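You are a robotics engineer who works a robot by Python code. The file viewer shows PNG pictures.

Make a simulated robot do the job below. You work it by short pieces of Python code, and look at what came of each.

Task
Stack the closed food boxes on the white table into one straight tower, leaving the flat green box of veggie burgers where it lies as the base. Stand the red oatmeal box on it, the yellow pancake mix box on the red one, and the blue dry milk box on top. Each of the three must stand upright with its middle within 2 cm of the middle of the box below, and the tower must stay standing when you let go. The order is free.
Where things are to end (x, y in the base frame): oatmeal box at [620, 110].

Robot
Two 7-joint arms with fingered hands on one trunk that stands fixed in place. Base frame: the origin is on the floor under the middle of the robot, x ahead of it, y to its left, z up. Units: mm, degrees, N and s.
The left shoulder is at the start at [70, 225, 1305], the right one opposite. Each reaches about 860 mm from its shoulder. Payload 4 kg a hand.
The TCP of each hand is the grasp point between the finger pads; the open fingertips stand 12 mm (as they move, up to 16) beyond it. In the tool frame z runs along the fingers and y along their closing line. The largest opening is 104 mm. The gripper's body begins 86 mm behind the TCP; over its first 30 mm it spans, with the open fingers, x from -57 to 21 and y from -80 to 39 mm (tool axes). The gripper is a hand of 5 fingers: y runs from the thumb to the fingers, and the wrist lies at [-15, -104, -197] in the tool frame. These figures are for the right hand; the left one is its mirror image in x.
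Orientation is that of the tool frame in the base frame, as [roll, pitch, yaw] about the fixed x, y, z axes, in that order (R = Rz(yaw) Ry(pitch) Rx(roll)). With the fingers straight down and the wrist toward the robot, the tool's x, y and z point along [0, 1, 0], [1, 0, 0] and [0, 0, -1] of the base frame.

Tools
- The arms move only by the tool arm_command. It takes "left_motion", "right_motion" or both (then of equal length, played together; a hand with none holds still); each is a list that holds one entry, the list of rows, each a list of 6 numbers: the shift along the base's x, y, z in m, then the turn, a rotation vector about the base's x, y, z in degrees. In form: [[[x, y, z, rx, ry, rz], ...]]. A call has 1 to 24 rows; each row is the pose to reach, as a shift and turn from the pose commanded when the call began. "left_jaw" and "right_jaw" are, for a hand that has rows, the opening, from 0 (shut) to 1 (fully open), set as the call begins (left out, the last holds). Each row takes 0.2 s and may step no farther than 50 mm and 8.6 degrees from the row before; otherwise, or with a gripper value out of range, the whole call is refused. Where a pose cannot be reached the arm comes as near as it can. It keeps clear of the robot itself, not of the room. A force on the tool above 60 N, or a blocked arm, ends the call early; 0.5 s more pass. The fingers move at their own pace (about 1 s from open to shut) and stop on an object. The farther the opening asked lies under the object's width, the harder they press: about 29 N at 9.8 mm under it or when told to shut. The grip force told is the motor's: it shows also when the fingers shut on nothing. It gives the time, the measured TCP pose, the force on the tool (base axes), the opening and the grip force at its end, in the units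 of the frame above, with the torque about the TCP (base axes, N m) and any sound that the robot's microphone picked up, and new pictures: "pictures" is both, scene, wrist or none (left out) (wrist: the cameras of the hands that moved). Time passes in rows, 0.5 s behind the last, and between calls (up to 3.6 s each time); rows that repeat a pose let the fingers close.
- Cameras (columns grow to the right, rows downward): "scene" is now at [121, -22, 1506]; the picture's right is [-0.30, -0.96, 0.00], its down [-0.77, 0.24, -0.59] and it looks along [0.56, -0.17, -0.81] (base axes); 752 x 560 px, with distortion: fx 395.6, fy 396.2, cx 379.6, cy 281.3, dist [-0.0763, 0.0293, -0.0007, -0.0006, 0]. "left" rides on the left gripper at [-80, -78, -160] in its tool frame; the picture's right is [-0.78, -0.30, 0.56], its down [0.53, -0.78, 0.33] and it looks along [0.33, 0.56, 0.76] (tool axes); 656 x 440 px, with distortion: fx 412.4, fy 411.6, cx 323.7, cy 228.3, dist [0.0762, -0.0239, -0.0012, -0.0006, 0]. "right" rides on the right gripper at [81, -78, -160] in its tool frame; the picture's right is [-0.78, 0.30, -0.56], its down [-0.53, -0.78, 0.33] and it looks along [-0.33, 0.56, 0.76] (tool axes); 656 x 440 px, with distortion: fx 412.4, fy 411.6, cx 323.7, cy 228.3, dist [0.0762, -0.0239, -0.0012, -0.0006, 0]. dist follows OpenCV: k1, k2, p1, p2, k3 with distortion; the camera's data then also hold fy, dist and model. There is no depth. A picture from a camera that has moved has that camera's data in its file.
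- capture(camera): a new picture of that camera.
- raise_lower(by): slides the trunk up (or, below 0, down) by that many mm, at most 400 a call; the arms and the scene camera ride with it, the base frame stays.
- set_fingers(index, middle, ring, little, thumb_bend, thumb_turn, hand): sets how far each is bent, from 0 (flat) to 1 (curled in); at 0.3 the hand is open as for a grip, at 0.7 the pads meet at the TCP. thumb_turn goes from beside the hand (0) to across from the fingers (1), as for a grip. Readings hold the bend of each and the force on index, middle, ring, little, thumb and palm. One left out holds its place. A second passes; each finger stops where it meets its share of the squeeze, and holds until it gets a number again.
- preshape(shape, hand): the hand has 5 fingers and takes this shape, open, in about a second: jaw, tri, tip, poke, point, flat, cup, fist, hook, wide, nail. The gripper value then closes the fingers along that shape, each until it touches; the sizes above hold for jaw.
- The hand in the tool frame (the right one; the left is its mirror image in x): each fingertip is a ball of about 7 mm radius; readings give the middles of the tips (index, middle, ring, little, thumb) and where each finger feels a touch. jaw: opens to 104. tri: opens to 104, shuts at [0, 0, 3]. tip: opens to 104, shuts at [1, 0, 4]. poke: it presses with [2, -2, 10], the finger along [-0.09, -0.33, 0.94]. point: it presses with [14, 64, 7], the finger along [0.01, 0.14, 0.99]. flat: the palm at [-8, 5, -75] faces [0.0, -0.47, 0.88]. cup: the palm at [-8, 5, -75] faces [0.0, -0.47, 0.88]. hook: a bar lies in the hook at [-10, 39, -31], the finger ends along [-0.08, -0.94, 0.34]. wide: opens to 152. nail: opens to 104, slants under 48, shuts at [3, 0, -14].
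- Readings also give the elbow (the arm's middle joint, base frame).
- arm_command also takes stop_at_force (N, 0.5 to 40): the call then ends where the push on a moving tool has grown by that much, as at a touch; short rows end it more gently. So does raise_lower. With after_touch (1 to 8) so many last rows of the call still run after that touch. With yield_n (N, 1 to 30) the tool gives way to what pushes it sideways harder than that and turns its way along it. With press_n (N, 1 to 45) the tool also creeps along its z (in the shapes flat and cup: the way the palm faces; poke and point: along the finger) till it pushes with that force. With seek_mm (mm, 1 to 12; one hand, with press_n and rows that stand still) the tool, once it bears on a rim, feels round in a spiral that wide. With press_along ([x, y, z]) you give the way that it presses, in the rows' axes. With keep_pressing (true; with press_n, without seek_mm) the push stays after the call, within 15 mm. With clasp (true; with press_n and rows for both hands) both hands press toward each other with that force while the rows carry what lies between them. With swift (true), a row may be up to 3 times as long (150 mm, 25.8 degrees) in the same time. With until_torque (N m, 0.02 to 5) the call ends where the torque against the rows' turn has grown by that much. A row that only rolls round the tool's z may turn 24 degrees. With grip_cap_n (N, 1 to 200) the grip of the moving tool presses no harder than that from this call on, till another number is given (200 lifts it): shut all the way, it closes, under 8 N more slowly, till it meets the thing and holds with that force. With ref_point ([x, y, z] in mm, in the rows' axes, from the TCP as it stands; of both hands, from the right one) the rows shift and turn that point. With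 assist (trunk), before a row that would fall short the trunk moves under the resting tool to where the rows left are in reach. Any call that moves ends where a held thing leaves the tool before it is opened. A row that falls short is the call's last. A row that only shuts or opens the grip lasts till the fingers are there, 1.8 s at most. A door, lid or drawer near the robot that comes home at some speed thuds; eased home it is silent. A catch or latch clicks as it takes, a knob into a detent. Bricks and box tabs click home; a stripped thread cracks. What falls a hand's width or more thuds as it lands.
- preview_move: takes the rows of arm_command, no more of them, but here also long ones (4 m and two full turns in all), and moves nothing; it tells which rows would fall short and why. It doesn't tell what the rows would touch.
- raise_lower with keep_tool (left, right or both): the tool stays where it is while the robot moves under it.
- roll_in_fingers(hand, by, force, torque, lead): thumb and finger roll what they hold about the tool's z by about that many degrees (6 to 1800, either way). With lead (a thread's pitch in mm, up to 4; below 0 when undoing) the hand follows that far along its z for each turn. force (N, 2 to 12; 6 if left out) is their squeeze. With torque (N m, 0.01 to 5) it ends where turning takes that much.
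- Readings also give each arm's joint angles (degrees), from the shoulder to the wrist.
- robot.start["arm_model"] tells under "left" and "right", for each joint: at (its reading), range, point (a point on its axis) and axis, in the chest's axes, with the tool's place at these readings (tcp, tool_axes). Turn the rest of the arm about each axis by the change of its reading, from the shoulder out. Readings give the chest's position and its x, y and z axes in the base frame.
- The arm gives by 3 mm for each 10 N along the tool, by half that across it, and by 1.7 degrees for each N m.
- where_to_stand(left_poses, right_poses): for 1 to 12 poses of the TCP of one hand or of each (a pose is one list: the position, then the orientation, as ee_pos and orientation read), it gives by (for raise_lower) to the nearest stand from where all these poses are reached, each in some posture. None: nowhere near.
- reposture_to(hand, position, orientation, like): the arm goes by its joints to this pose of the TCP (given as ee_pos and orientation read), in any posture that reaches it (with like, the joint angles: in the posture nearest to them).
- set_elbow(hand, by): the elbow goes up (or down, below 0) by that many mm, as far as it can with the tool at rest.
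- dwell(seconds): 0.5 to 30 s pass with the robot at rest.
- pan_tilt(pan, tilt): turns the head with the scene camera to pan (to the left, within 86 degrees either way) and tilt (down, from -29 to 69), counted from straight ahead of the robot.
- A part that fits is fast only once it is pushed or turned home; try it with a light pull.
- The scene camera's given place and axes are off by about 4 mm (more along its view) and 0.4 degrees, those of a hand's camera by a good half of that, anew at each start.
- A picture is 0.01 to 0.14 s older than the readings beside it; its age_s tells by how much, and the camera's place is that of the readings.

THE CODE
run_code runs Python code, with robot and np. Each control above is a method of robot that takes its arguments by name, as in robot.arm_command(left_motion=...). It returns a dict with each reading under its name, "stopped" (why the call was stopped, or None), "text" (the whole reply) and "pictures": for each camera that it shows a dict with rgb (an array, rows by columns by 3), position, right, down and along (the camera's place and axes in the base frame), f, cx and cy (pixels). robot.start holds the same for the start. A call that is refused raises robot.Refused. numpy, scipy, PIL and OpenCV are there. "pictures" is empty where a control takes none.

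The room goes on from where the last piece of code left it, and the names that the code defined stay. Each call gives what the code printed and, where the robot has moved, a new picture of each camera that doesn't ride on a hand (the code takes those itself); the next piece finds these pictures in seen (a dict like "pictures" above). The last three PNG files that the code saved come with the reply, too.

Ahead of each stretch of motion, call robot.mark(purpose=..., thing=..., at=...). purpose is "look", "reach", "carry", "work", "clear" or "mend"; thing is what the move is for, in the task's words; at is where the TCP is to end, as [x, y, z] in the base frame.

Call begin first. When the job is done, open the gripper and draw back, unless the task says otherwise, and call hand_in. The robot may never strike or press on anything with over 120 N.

Request:
begin()

```text
The code runs in /workdir/runs/start0.
time_s: 0.0
left_ee_pos: [478.3, 147.0, 1298.8]
left_orientation: [-180.0, 0.1, 89.9]
left_force: [-0.9, 0.3, 0.4]
left_ft_torque: [-0.01, 0.0, 0.02]
left_opening: 103.8
left_grasp_force: 0.1
left_shape: jaw
left_bend: [0.3, 0.3, 0.3, 0.3, 0.3, 0.97]
left_finger forces: [0.0, 0.0, 0.0, 0.0, 0.0, 0.0]
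left_fingertips: [[-6.1, 57.4, 3.3], [10.9, 59.0, 4.5], [27.3, 59.3, -0.2], [43.5, 56.8, -19.2], [-0.6, -58.8, 2.1]]
left_joint angles: [98.1, 41.9, -61.3, 118.0, 74.7, -106.8, 68.4]
left_elbow: [322.9, 430.3, 1351.1]
right_ee_pos: [493.4, -311.5, 1313.4]
right_orientation: [-180.0, 0.0, 90.0]
right_force: [1.1, 0.8, -0.1]
right_ft_torque: [0.01, 0.03, 0.01]
right_opening: 103.7
right_grasp_force: 0.0
right_shape: jaw
right_bend: [0.3, 0.3, 0.3, 0.3, 0.3, 0.97]
right_finger forces: [0.1, 0.0, 0.1, 0.0, 0.0, 0.0]
right_fingertips: [[5.9, 58.1, 2.5], [-10.6, 58.6, 3.9], [-27.9, 58.4, -0.2], [-42.6, 57.1, -18.9], [-0.3, -59.3, 1.6]]
right_joint angles: [88.6, 62.5, -47.5, 111.8, -103.1, 102.7, -138.6]
right_elbow: [234.7, -509.8, 1314.1]
trunk travel left (down, up): [-800.0, 140.0]
chest position: [0.9, -0.7, 1305.3]
chest axes: [[1.0, -0.0002, -0.0002], [0.0002, 1.0, 0.0001], [0.0002, -0.0001, 1.0]]
head pan, tilt: [-17.2, 53.9]
at 0 s; pictures: scene
```

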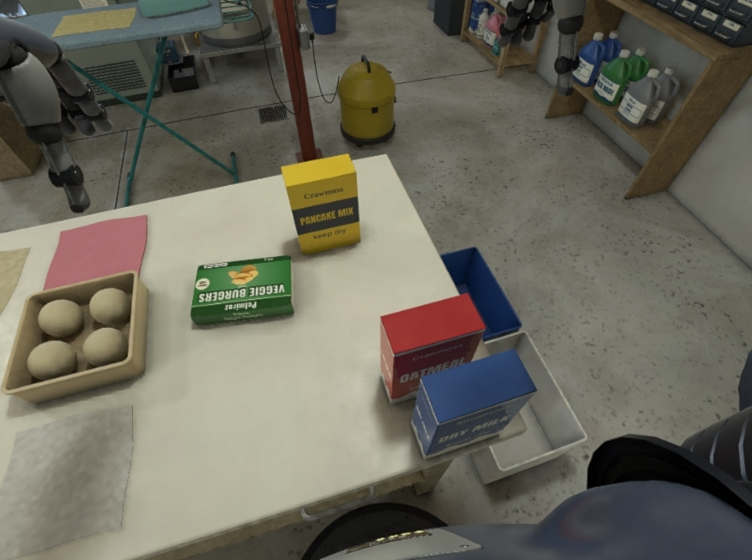

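```python
import numpy as np, cv2, json
from PIL import Image
s=robot.start
print({k:(v if k not in('pictures','text') else None) for k,v in s.items()})
P={}
for c in ['scene','left','right']:
    r=robot.capture(camera=c)
    p=r['pictures'][c]
    P[c]=p
    print(c,{k:v for k,v in p.items() if k!='rgb'})
    im=Image.fromarray(p['rgb'])
    im.resize((im.width*2,im.height*2),Image.LANCZOS).save(f'{c}0.png')
```

```text
{'stopped': None, 'text': None, 'time_s': 0.0, 'left_ee_pos': [478.3, 147.0, 1298.8], 'left_orientation': [-180.0, 0.1, 89.9], 'left_force': [-0.9, 0.3, 0.4], 'left_ft_torque': [-0.01, 0.0, 0.02], 'left_opening': 103.8, 'left_grasp_force': 0.1, 'left_shape': 'jaw', 'left_bend': [0.3, 0.3, 0.3, 0.3, 0.3, 0.97], 'left_finger forces': [0.0, 0.0, 0.0, 0.0, 0.0, 0.0], 'left_fingertips': [[-6.1, 57.4, 3.3], [10.9, 59.0, 4.5], [27.3, 59.3, -0.2], [43.5, 56.8, -19.2], [-0.6, -58.8, 2.1]], 'left_joint angles': [98.1, 41.9, -61.3, 118.0, 74.7, -106.8, 68.4], 'left_elbow': [322.9, 430.3, 1351.1], 'right_ee_pos': [493.4, -311.5, 1313.4], 'right_orientation': [-180.0, 0.0, 90.0], 'right_force': [1.1, 0.8, -0.1], 'right_ft_torque': [0.01, 0.03, 0.01], 'right_opening': 103.7, 'right_grasp_force': 0.0, 'right_shape': 'jaw', 'right_bend': [0.3, 0.3, 0.3, 0.3, 0.3, 0.97], 'right_finger forces': [0.1, 0.0, 0.1, 0.0, 0.0, 0.0], 'right_fingertips': [[5.9, 58.1, 2.5], [-10.6, 58.6, 3.9], [-27.9, 58.4, -0.2], [-42.6, 57.1, -18.9], [-0.3, -59.3, 1.6]], 'right_joint angles': [88.6, 62.5, -47.5, 111.8, -103.1, 102.7, -138.6], 'right_elbow': [234.7, -509.8, 1314.1], 'trunk travel left (down, up)': [-800.0, 140.0], 'chest position': [0.9, -0.7, 1305.3], 'chest axes': [[1.0, -0.0002, -0.0002], [0.0002, 1.0, 0.0001], [0.0002, -0.0001, 1.0]], 'head pan, tilt': [-17.2, 53.9], 'pictures':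 None, 'arm_model': {'left': {'at': [98.06, 41.95, -61.27, 117.96, 74.67, -106.85, 68.37], 'range': [[-66.0, 170.0], [-23.0, 147.0], [-147.0, 147.0], [2.0, 144.0], [-164.0, 164.0], [-115.0, 115.0], [-172.0, 172.0]], 'point': [[69.8, 155.1, 0.1], [69.8, 225.1, 0.1], [142.7, 291.2, 10.4], [323.0, 432.6, 45.7], [351.5, 350.1, 96.8], [374.2, 162.6, 190.5], [407.3, 162.6, 146.5]], 'axis': [[0.0, -1.0, 0.0001], [-0.1405, 0.0001, 0.9901], [-0.7364, -0.6685, -0.1044], [0.4413, -0.3575, -0.8231], [-0.1078, 0.8895, -0.4441], [-0.7425, -0.3691, -0.559], [-0.6015, 0.0002, 0.7989]], 'slides': [False, False, False, False, False, False, False], 'tcp': [478.6, 147.5, -6.8], 'tool_axes': [[-0.0002, 1.0, -0.0004], [1.0, 0.0002, -0.0004], [-0.0004, -0.0004, -1.0]]}, 'right': {'at': [88.6, 62.55, -47.52, 111.8, -103.07, 102.73, -138.57], 'range': [[-66.0, 170.0], [-23.0, 147.0], [-147.0, 147.0], [2.0, 144.0], [-164.0, 164.0], [-115.0, 115.0], [-172.0, 172.0]], 'point': [[69.8, -154.9, 0.1], [69.8, -224.9, 0.1], [115.4, -312.8, -1.0], [235.3, -511.0, 9.6], [293.6, -460.9, 75.4], [388.8, -324.9, 205.3], [421.9, -324.9, 161.4]], 'axis': [[0.0, -1.0, 0.0001], [-0.0243, -0.0001, -0.9997], [0.4608, -0.8874, -0.0112], [-0.5811, -0.3113, 0.7519], [0.4516, 0.6453, 0.6161], [-0.5281, 0.7499, -0.3984], [0.602, -0.0003, -0.7985]], 'slides': [False, False, False, False, False, False, False], 'tcp': [493.3, -309.9, 8.1], 'tool_axes': [[0.0003, 1.0, -0.0001], [1.0, -0.0003, 0.0002], [0.0002, -0.0001, -1.0]]}}}
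scene {'position': array([ 121.,  -22., 1506.]), 'right': array([-0.2964, -0.9551,  0.    ]), 'down': array([-0.7714,  0.2394, -0.5897]), 'along': array([ 0.5632, -0.1748, -0.8076]), 'f': 395.6, 'cx': 379.6, 'cy': 281.3, 'fy': 396.2, 'dist': array([-0.0763,  0.0293, -0.0007, -0.0006,  0.    ]), 'model': 'radial', 'age_s': 0.043}
left {'position': array([ 402. ,   66.5, 1457.9]), 'right': array([-0.2968, -0.7757, -0.5569]), 'down': array([-0.7771,  0.5352, -0.3313]), 'along': array([ 0.555 ,  0.3345, -0.7617]), 'f': 412.4, 'cx': 323.7, 'cy': 228.3, 'fy': 411.6, 'dist': array([ 0.0762, -0.0239, -0.0012, -0.0006,  0.    ]), 'model': 'radial', 'age_s': 0.031}
right {'position': array([ 415.5, -229.7, 1473.5]), 'right': array([ 0.2957, -0.7759,  0.5572]), 'down': array([-0.7766, -0.535 , -0.3328]), 'along': array([ 0.5563, -0.3343, -0.7607]), 'f': 412.4, 'cx': 323.7, 'cy': 228.3, 'fy': 411.6, 'dist': array([ 0.0762, -0.0239, -0.0012, -0.0006,  0.    ]), 'model': 'radial', 'age_s': 0.04}
at 0 s; pictures: scene0.png, left0.png, right0.png
```

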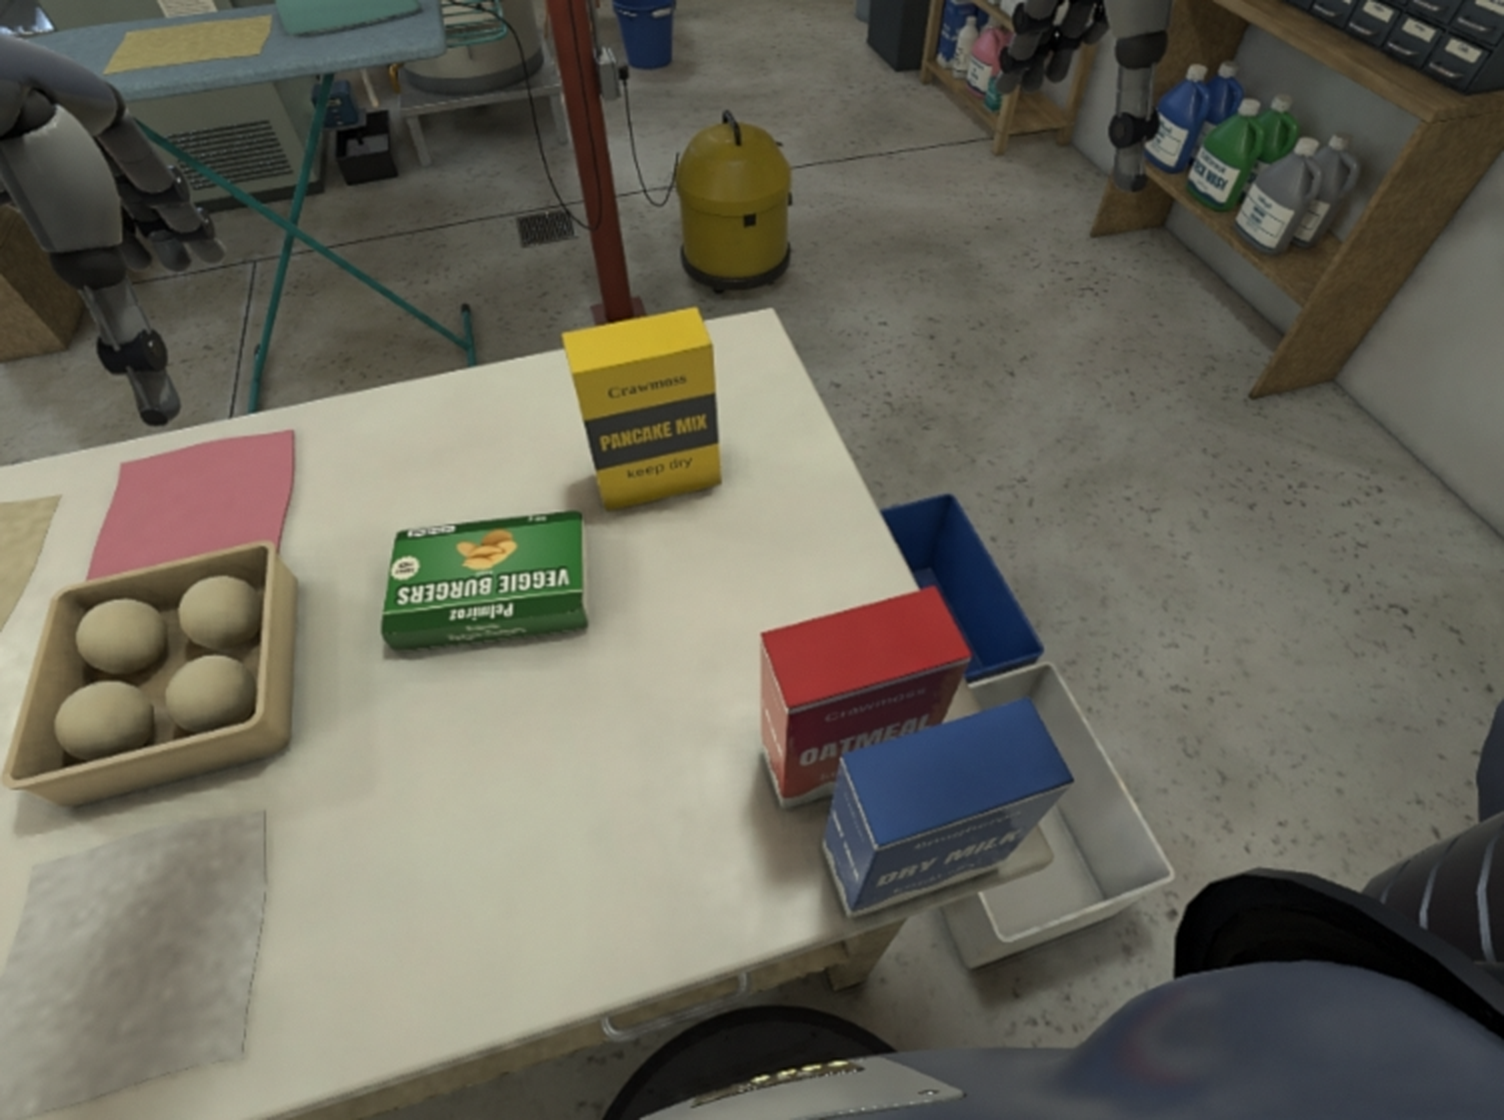

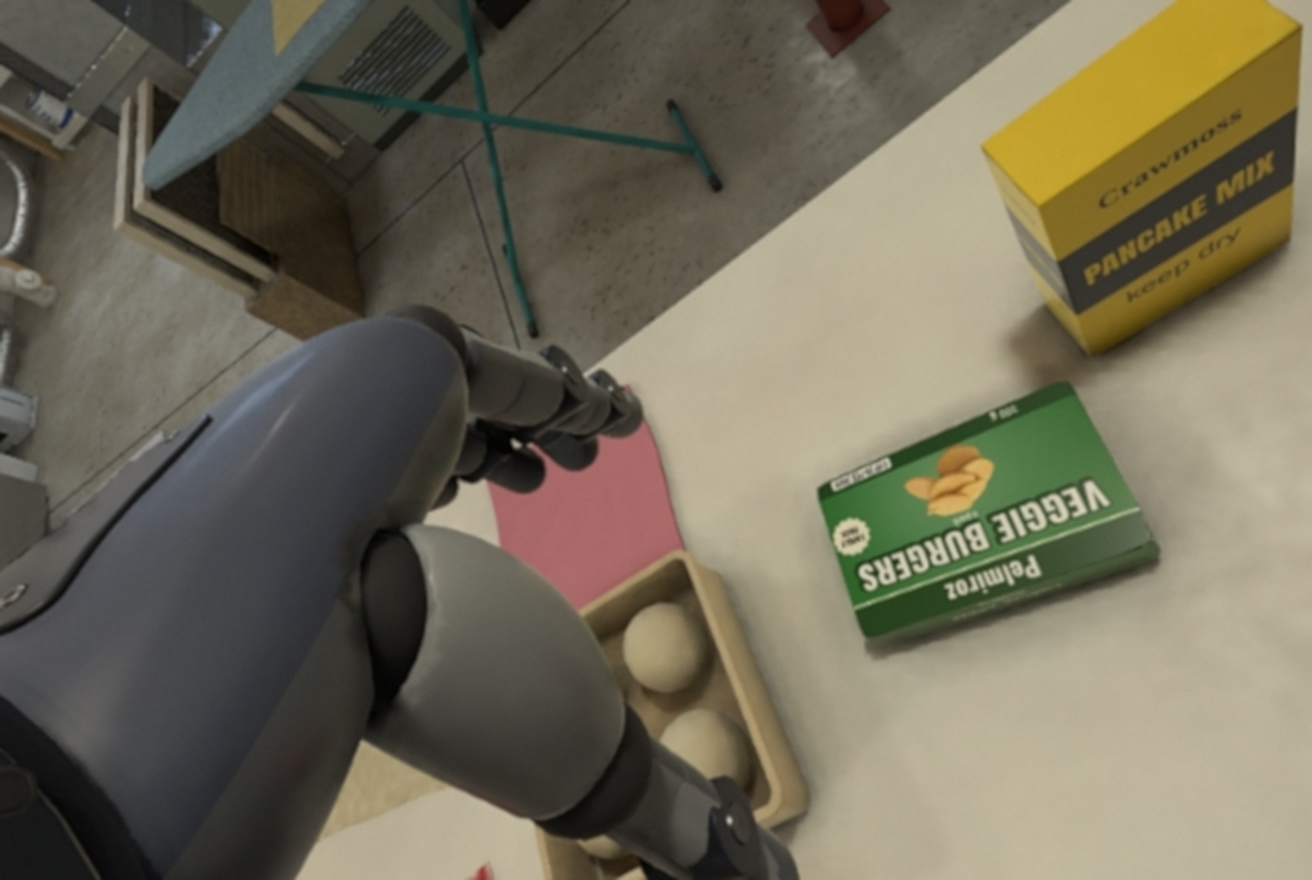

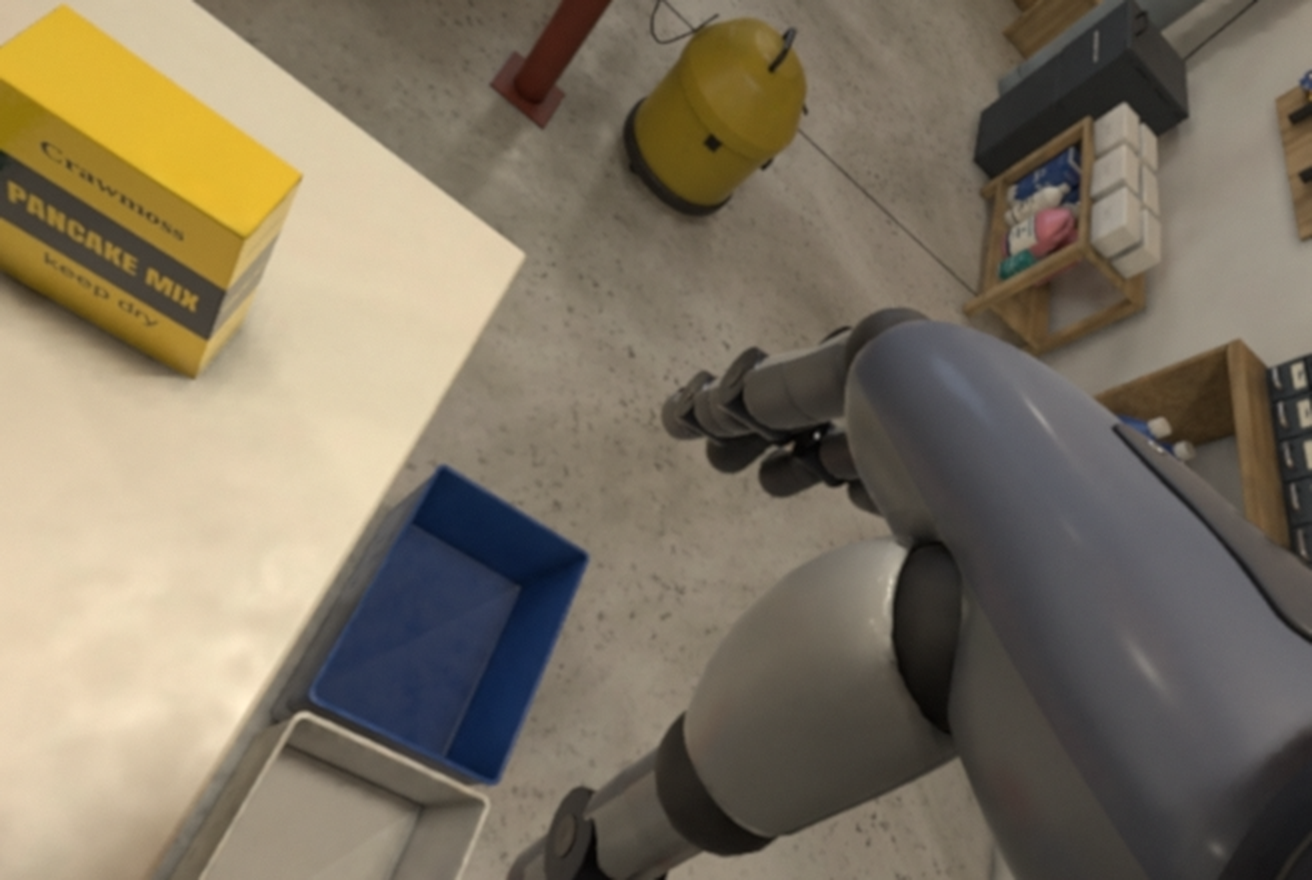

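```python
from PIL import ImageDraw
def crop(p,x0,y0,x1,y1,k,name,step=10,pts=None,lines=None):
    im=Image.fromarray(p['rgb']).crop((x0,y0,x1,y1)).resize(((x1-x0)*k,(y1-y0)*k),Image.BICUBIC)
    d=ImageDraw.Draw(im)
    for x in range((x0//step+1)*step,x1,step):
        X=(x-x0+.5)*k; d.line([(X,0),(X,6)],fill=(0,255,255)); d.text((X-8,8),str(x),fill=(0,255,255))
    for y in range((y0//step+1)*step,y1,step):
        Y=(y-y0+.5)*k; d.line([(0,Y),(6,Y)],fill=(0,255,255)); d.text((8,Y-5),str(y),fill=(0,255,255))
    if pts is not None:
        for u,v in pts:
            X=(u-x0+.5)*k;Y=(v-y0+.5)*k
            d.ellipse([X-2,Y-2,X+2,Y+2],fill=(255,0,255))
    if lines is not None:
        for (a,b) in lines:
            d.line([((a[0]-x0+.5)*k,(a[1]-y0+.5)*k),((b[0]-x0+.5)*k,(b[1]-y0+.5)*k)],fill=(255,0,255))
    im.save(name)
def K(p): return np.array([[p['f'],0,p['cx']],[0,p['fy'],p['cy']],[0,0,1.]])
def Rc(p): return np.array([p['right'],p['down'],p['along']])
def ray(p,uv):
    n=cv2.undistortPointsIter(np.array([[uv]],float),K(p),np.array(p['dist']),None,None,(3,50,1e-9))[0,0]
    d=Rc(p).T@np.array([n[0],n[1],1]); return d/np.linalg.norm(d)
def onz(p,uv,z):
    d=ray(p,uv); o=np.array(p['position']); return o+d*(z-o[2])/d[2]
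def proj(p,X):
    X=np.atleast_2d(np.array(X,float)); c=(X-np.array(p['position']))@Rc(p).T
    return cv2.projectPoints(c,np.zeros(3),np.zeros(3),K(p),np.array(p['dist']))[0][:,0]
def tri(obs):
    A=np.zeros((3,3));b=np.zeros(3)
    for p,uv in obs:
        d=ray(p,uv);M=np.eye(3)-np.outer(d,d);A+=M;b+=M@np.array(p['position'])
    X=np.linalg.solve(A,b)
    return X.round(1),[np.round(proj(p,X)[0]-uv,1) for p,uv in obs]
crop(P['scene'],180,140,400,340,6,'a.png')
crop(P['scene'],370,280,550,470,7,'b.png')
crop(P['left'],390,0,656,340,4,'c.png')
```

```text
at 0 s; pictures: a.png, b.png, c.png
```

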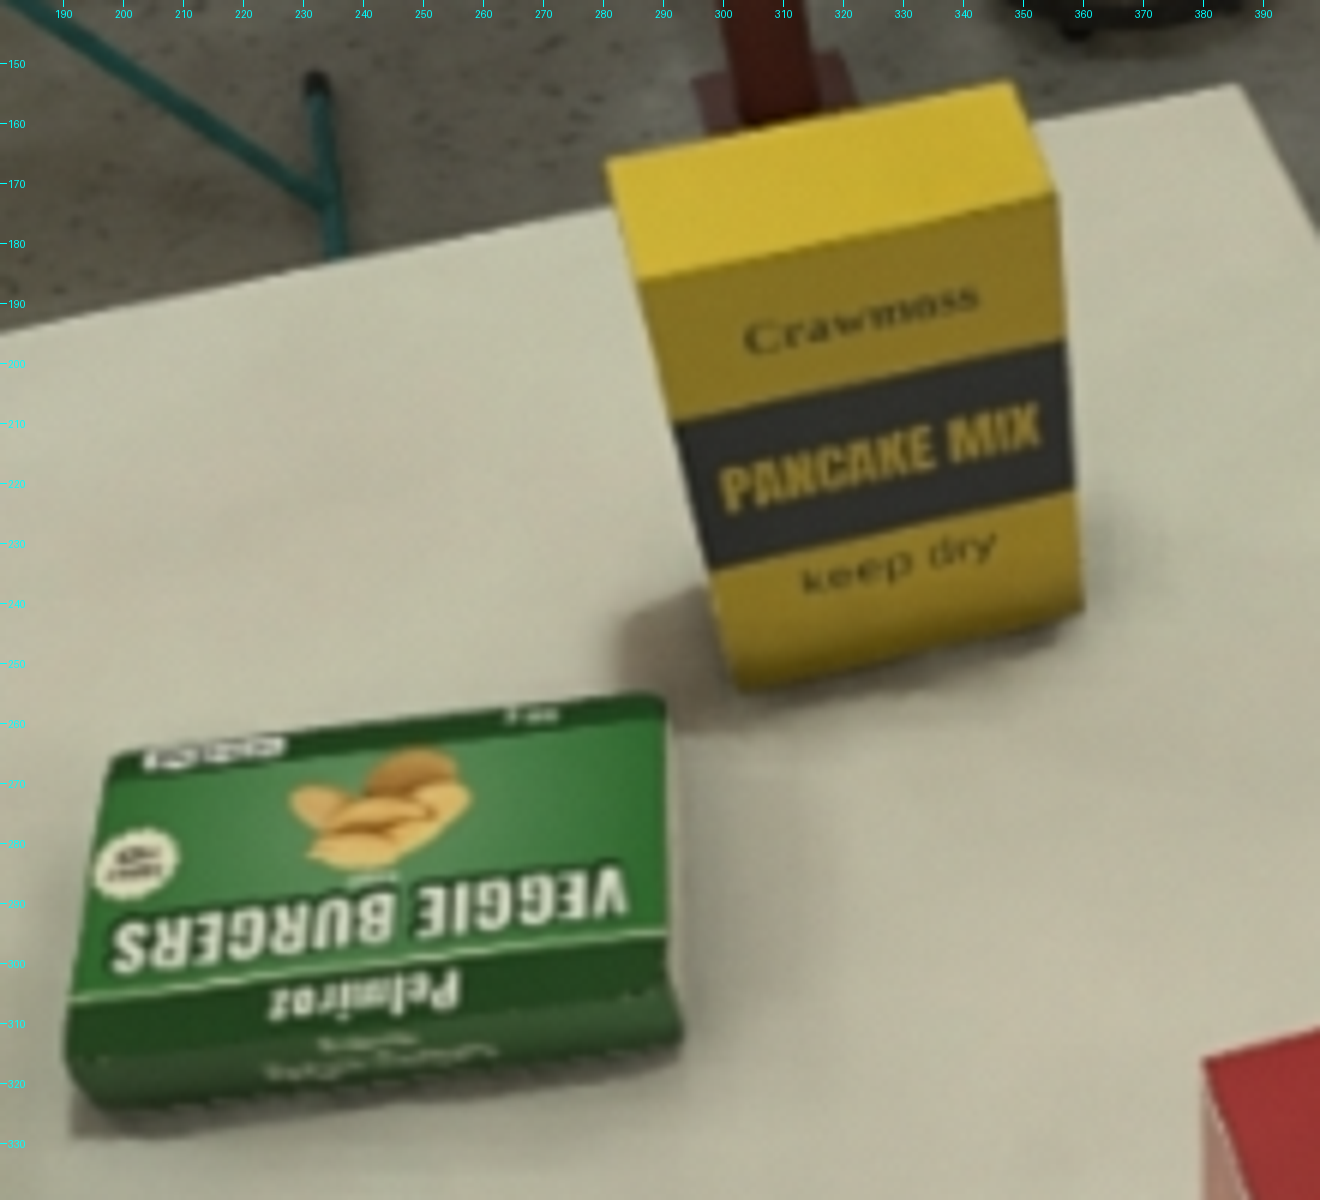

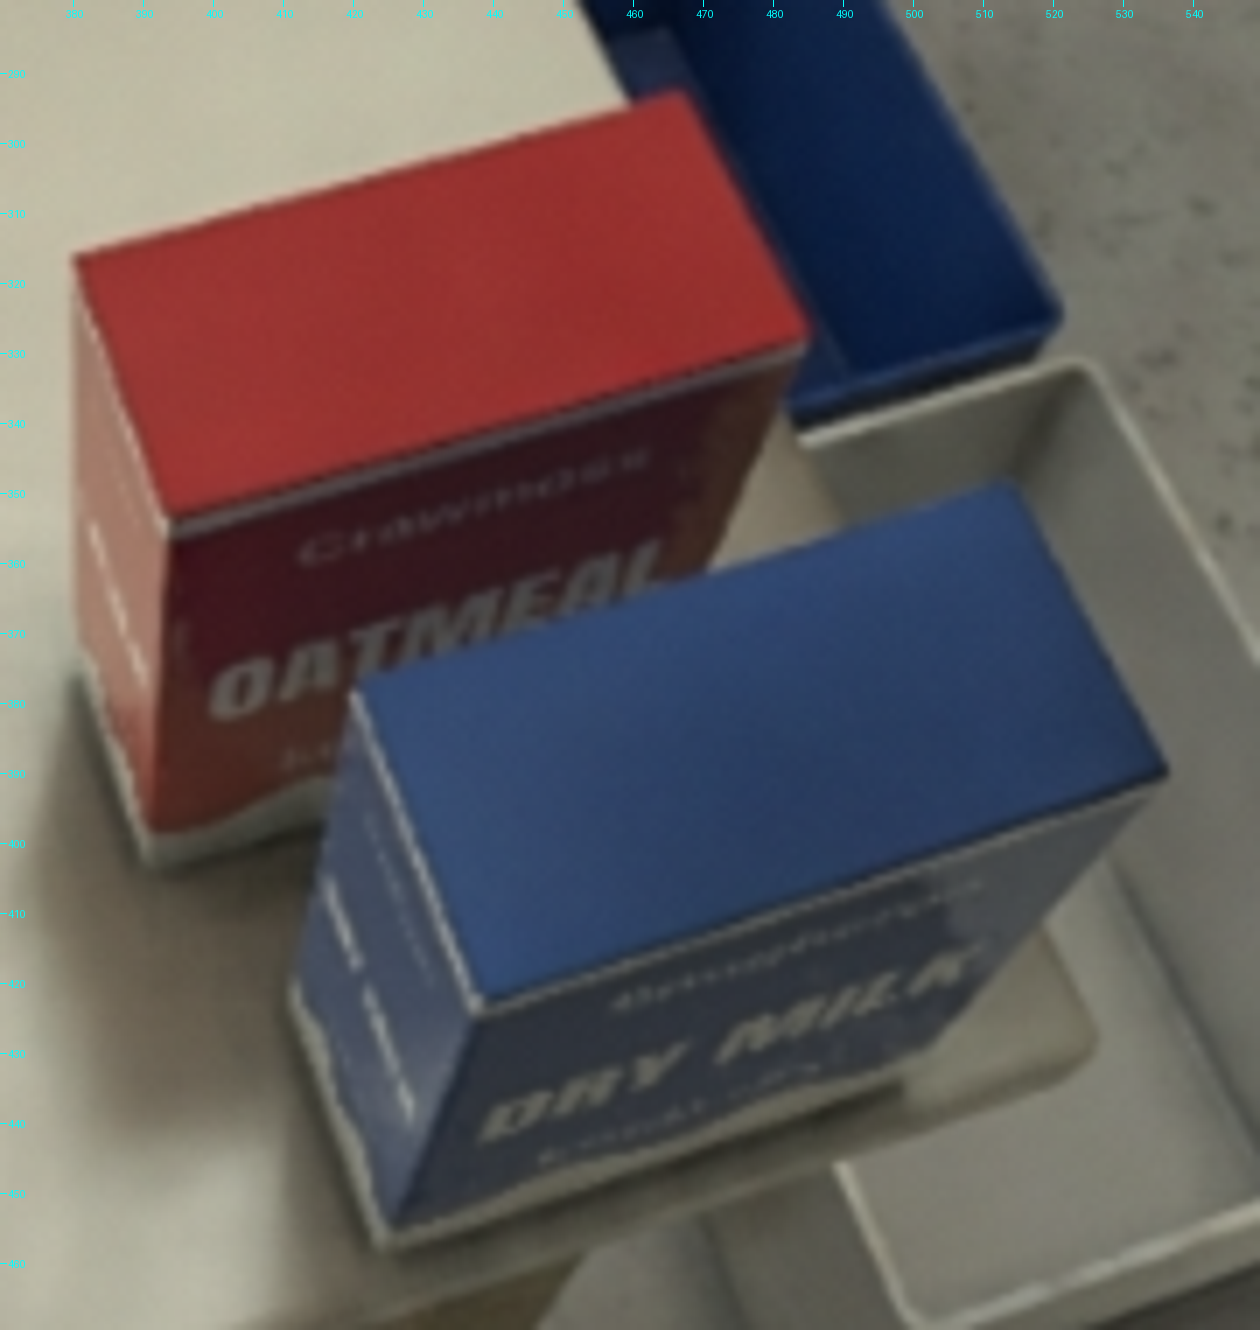

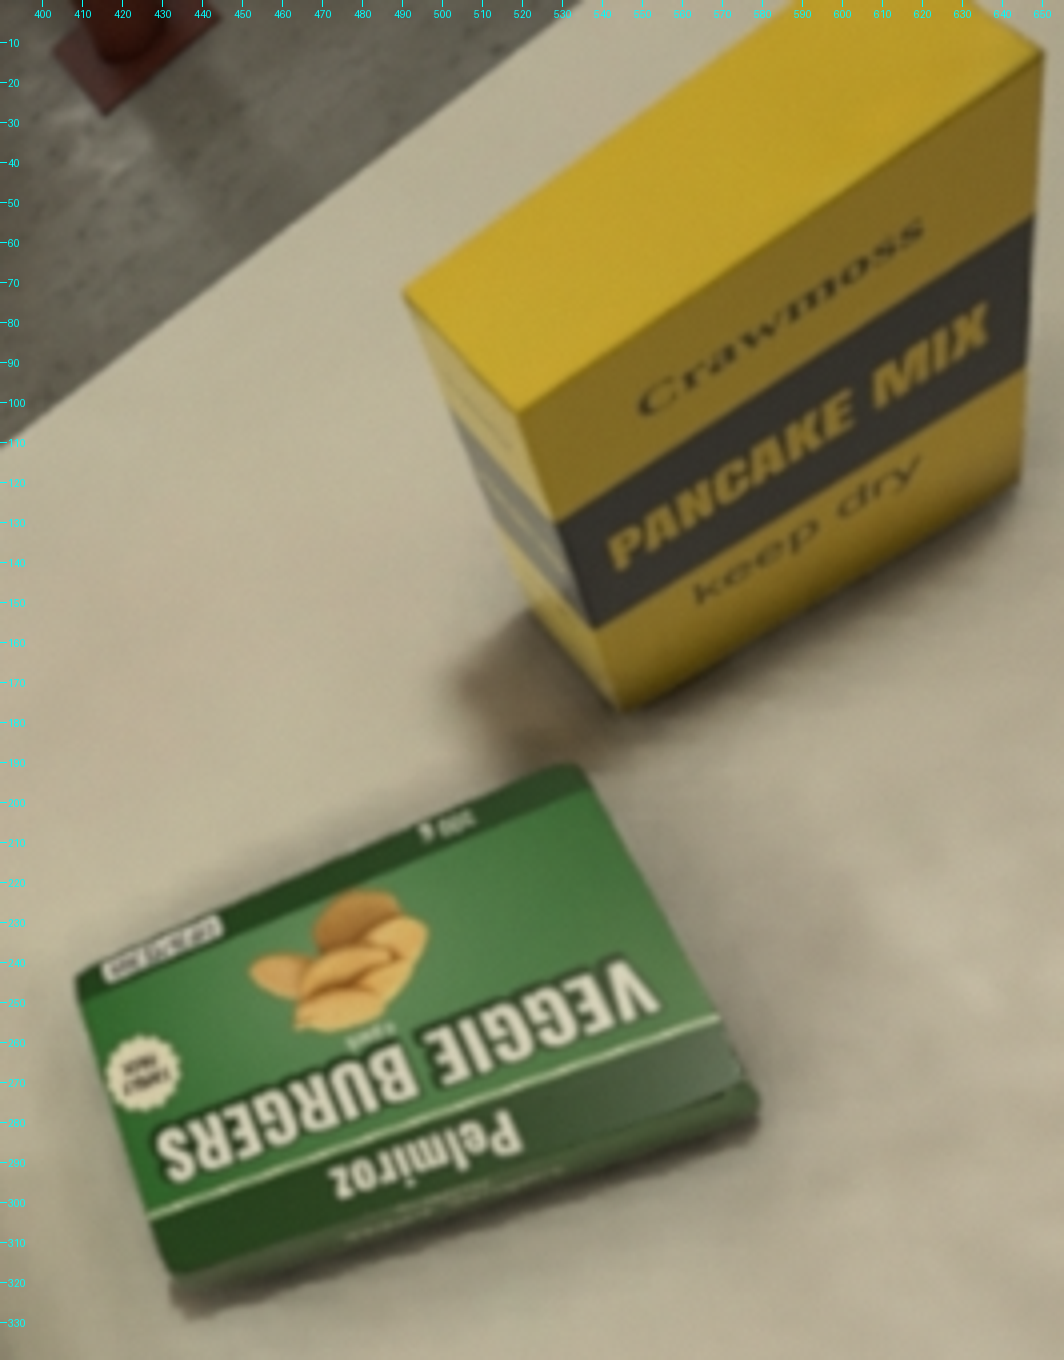

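```python
S,L,R=P['scene'],P['left'],P['right']
a=lambda x,y:np.array([180+x/6-.5,140+y/6-.5])
b=lambda x,y:np.array([370+x/7-.5,280+y/7-.5])
c=lambda x,y:np.array([390+x/4-.5,0+y/4-.5])
h=lambda x,y:np.array([x/2-.5,y/2-.5])
print('Y top far-left',tri([(S,a(605,160)),(L,c(402,291))]))
print('Y top near-left',tri([(S,a(640,281)),(L,c(520,414))]))
print('Y top near-right',tri([(S,a(1058,192)),(L,c(1044,50)),(R,h(243,238))]))
print('Y top far-right',tri([(S,a(1012,80)),(R,h(302,177))]))
print('Y top far-left',tri([(S,a(605,160)),(L,c(402,291)),(R,h(63,5))]))
print('Y bot near-left',tri([(S,a(738,695)),(L,c(622,714))]))
print('Y bot near-right',tri([(S,a(1085,611)),(L,c(1021,482)),(R,h(194,378))]))
print('table corner',tri([(S,a(1238,84)),(R,h(525,256))]))
print('G far-left',tri([(S,a(110,755)),(L,c(73,978))]))
print('G far-right',tri([(S,a(667,692)),(L,c(577,757))]))
print('G line-left',tri([(S,a(69,1001)),(L,c(149,1218))]))
print('G line-right',tri([(S,a(667,932)),(L,c(720,1018))]))
print('G near-left',tri([(S,a(62,1064)),(L,c(170,1280))]))
print('G near-right',tri([(S,a(668,993)),(L,c(745,1085))]))
print('G badge',tri([(S,a(137,863)),(L,c(143,1073))]))
```

```text
Y top far-left (array([ 765.1,  -21.4, 1031.1]), [array([-1.2,  1.2]), array([ 1.4, -2.9])])
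Y top near-left (array([ 704.7,  -22.8, 1030.2]), [array([-1.4,  1.3]), array([ 1.8, -3. ])])
Y top near-right (array([ 697.6, -150.2, 1040.6]), [array([-2.6,  0.2]), array([ 3. , -2.6]), array([1.5, 2.2])])
Y top far-right (array([ 749.3, -152.4, 1047.7]), [array([-1. , -0.9]), array([0.4, 2.2])])
Y top far-left (array([ 756.2,  -19.6, 1040.6]), [array([-2.5,  0.1]), array([ 1.9, -2.6]), array([1. , 2.7])])
Y bot near-left (array([705.6, -21.8, 834.5]), [array([-1.4,  1.1]), array([ 1.8, -2.3])])
Y bot near-right (array([ 698.8, -150.6,  847.1]), [array([-2.5,  0.4]), array([ 1.9, -2.8]), array([0.7, 2.4])])
table corner (array([ 983.3, -304.4,  852.4]), [array([-1. , -0.8]), array([0.3, 1.8])])
G far-left (array([706. , 190.7, 879.6]), [array([-2.1,  0.8]), array([ 2. , -1.9])])
G far-right (array([682.5,   2.1, 871. ]), [array([-1.6,  1.1]), array([ 2. , -2.4])])
G line-left (array([606.7, 206.6, 880.3]), [array([-2.2,  0.7]), array([ 2.2, -1.8])])
G line-right (array([578.9,  18.5, 875.9]), [array([-1.6,  1. ]), array([ 2. , -2.1])])
G near-left (array([583.8, 209.8, 879.7]), [array([-2.4,  0.8]), array([ 2.3, -1.9])])
G near-right (array([559.3,  23.4, 870.4]), [array([-2. ,  1.2]), array([ 2.7, -2.7])])
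G badge (array([657.3, 184. , 878.3]), [array([-2.2,  0.8]), array([ 2.2, -1.9])])
at 0 s; pictures: none, as the robot has not moved
```

```python
crop(S,0,120,200,340,6,'a.png')
crop(L,230,0,460,300,4,'b.png')
crop(R,0,0,420,440,3,'c.png',step=20)
```

```text
at 0 s; pictures: a.png, b.png, c.png
```

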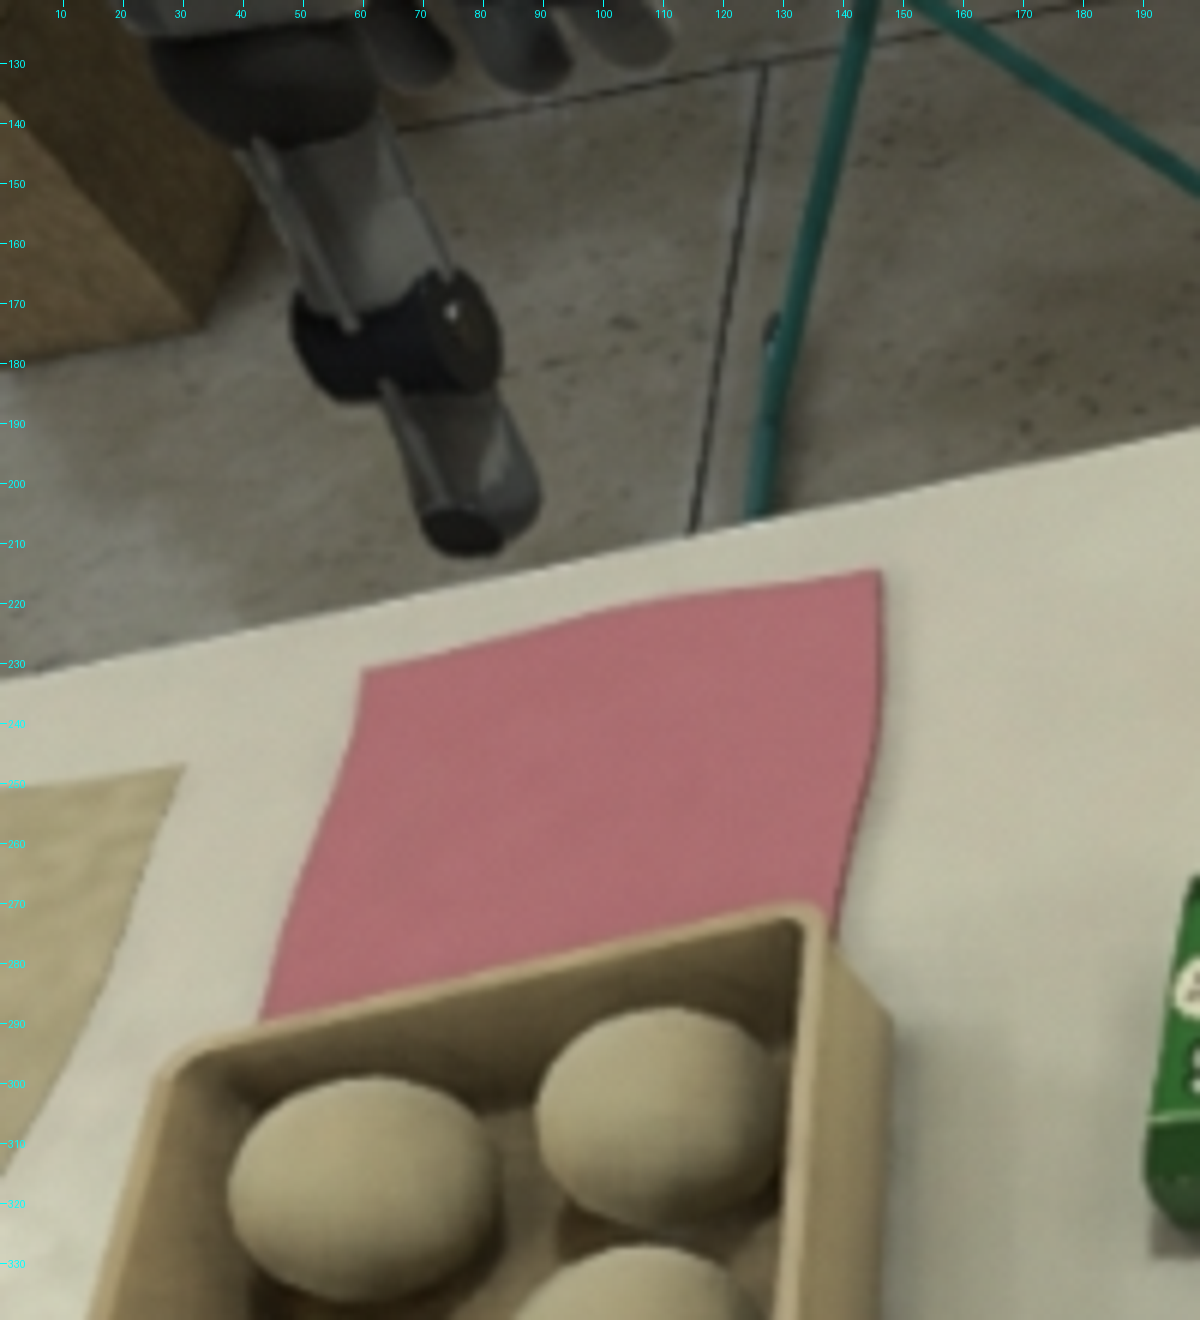

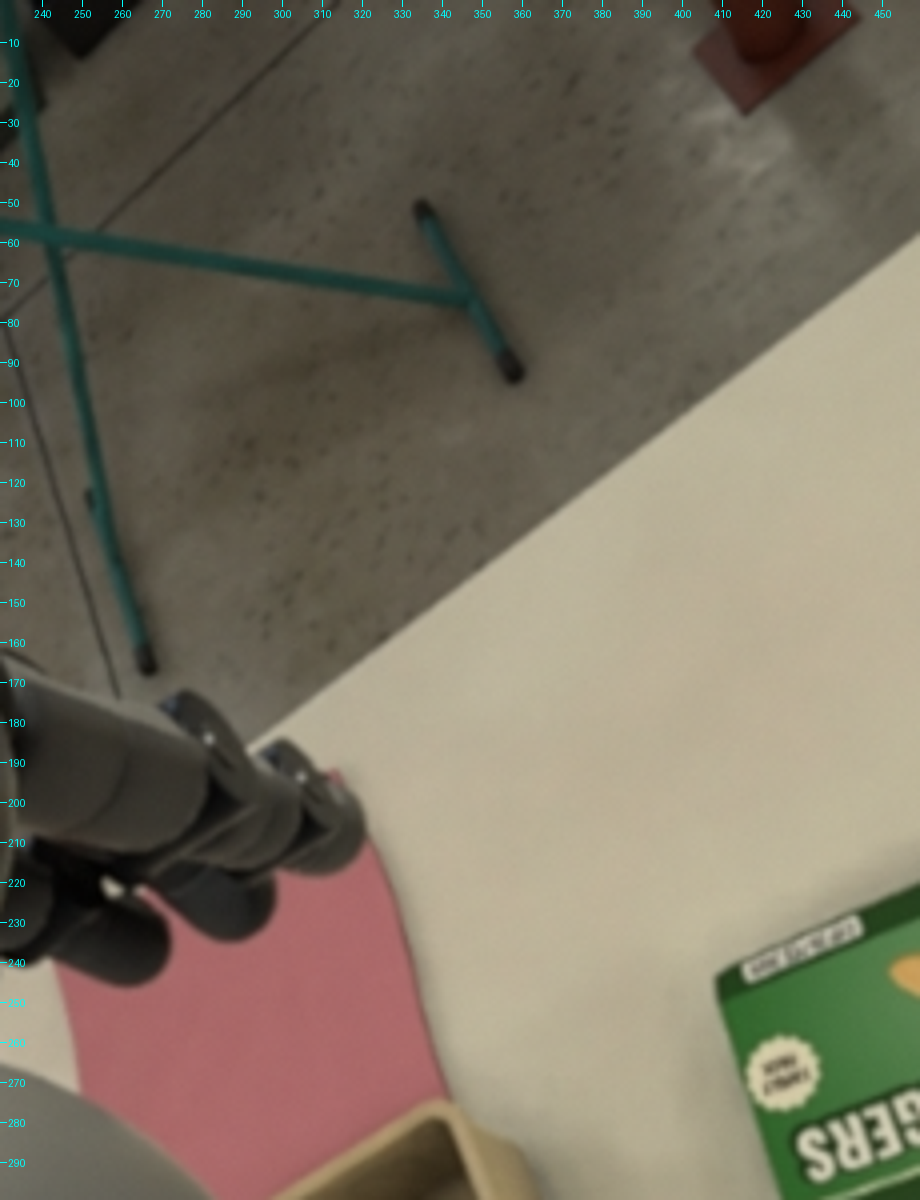

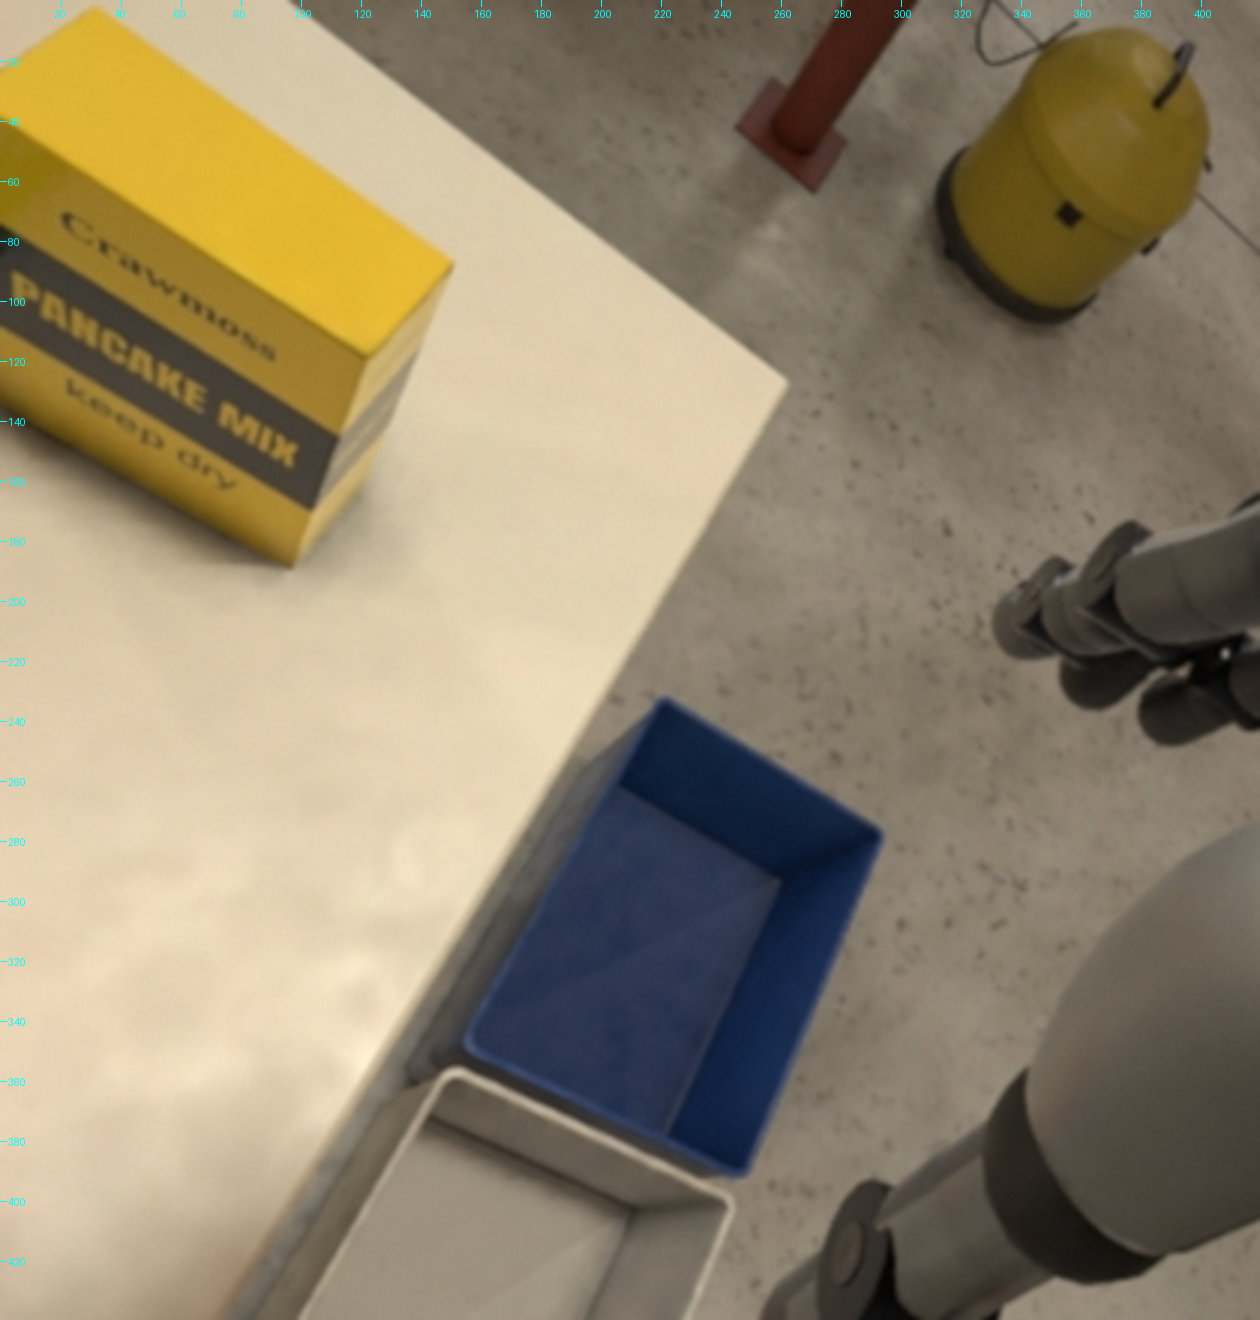

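```python
crop(S,210,0,420,200,6,'a.png')
crop(S,420,230,600,400,6,'b.png')
from scipy.spatial.transform import Rotation as Rot
def RR(o): return Rot.from_euler('xyz',o,degrees=True).as_matrix()
tl=np.array(s['left_ee_pos'])+np.array(s['left_fingertips'])@RR(s['left_orientation']).T
tr=np.array(s['right_ee_pos'])+np.array(s['right_fingertips'])@RR(s['right_orientation']).T
print(proj(S,tl),proj(S,tr),proj(L,tl),proj(R,tr))
crop(S,480,0,620,110,8,'c.png',pts=proj(S,tr))
```

```text
[[ 97.09799553 121.85070628]
 [ 79.9144609  125.31182746]
 [ 59.20083953 123.91916271]
 [ 26.37112562 109.78111232]
 [ 70.92333618 198.72197682]] [[501.70026523  37.71839826]
 [513.57643881  37.32380018]
 [527.37811915  32.2061753 ]
 [543.63325631  14.04221152]
 [563.3671553   84.59040704]] [[310.96679449 209.20589269]
 [288.11156755 224.55531139]
 [260.95913418 236.96088464]
 [215.89552218 245.43930019]
 [383.0378252  445.67061472]] [[339.31334334 208.33037911]
 [360.53646581 224.75241637]
 [387.77840659 238.94722415]
 [430.4816194  244.32826677]
 [269.03038149 445.35245615]]
at 0 s; pictures: a.png, b.png, c.png
```

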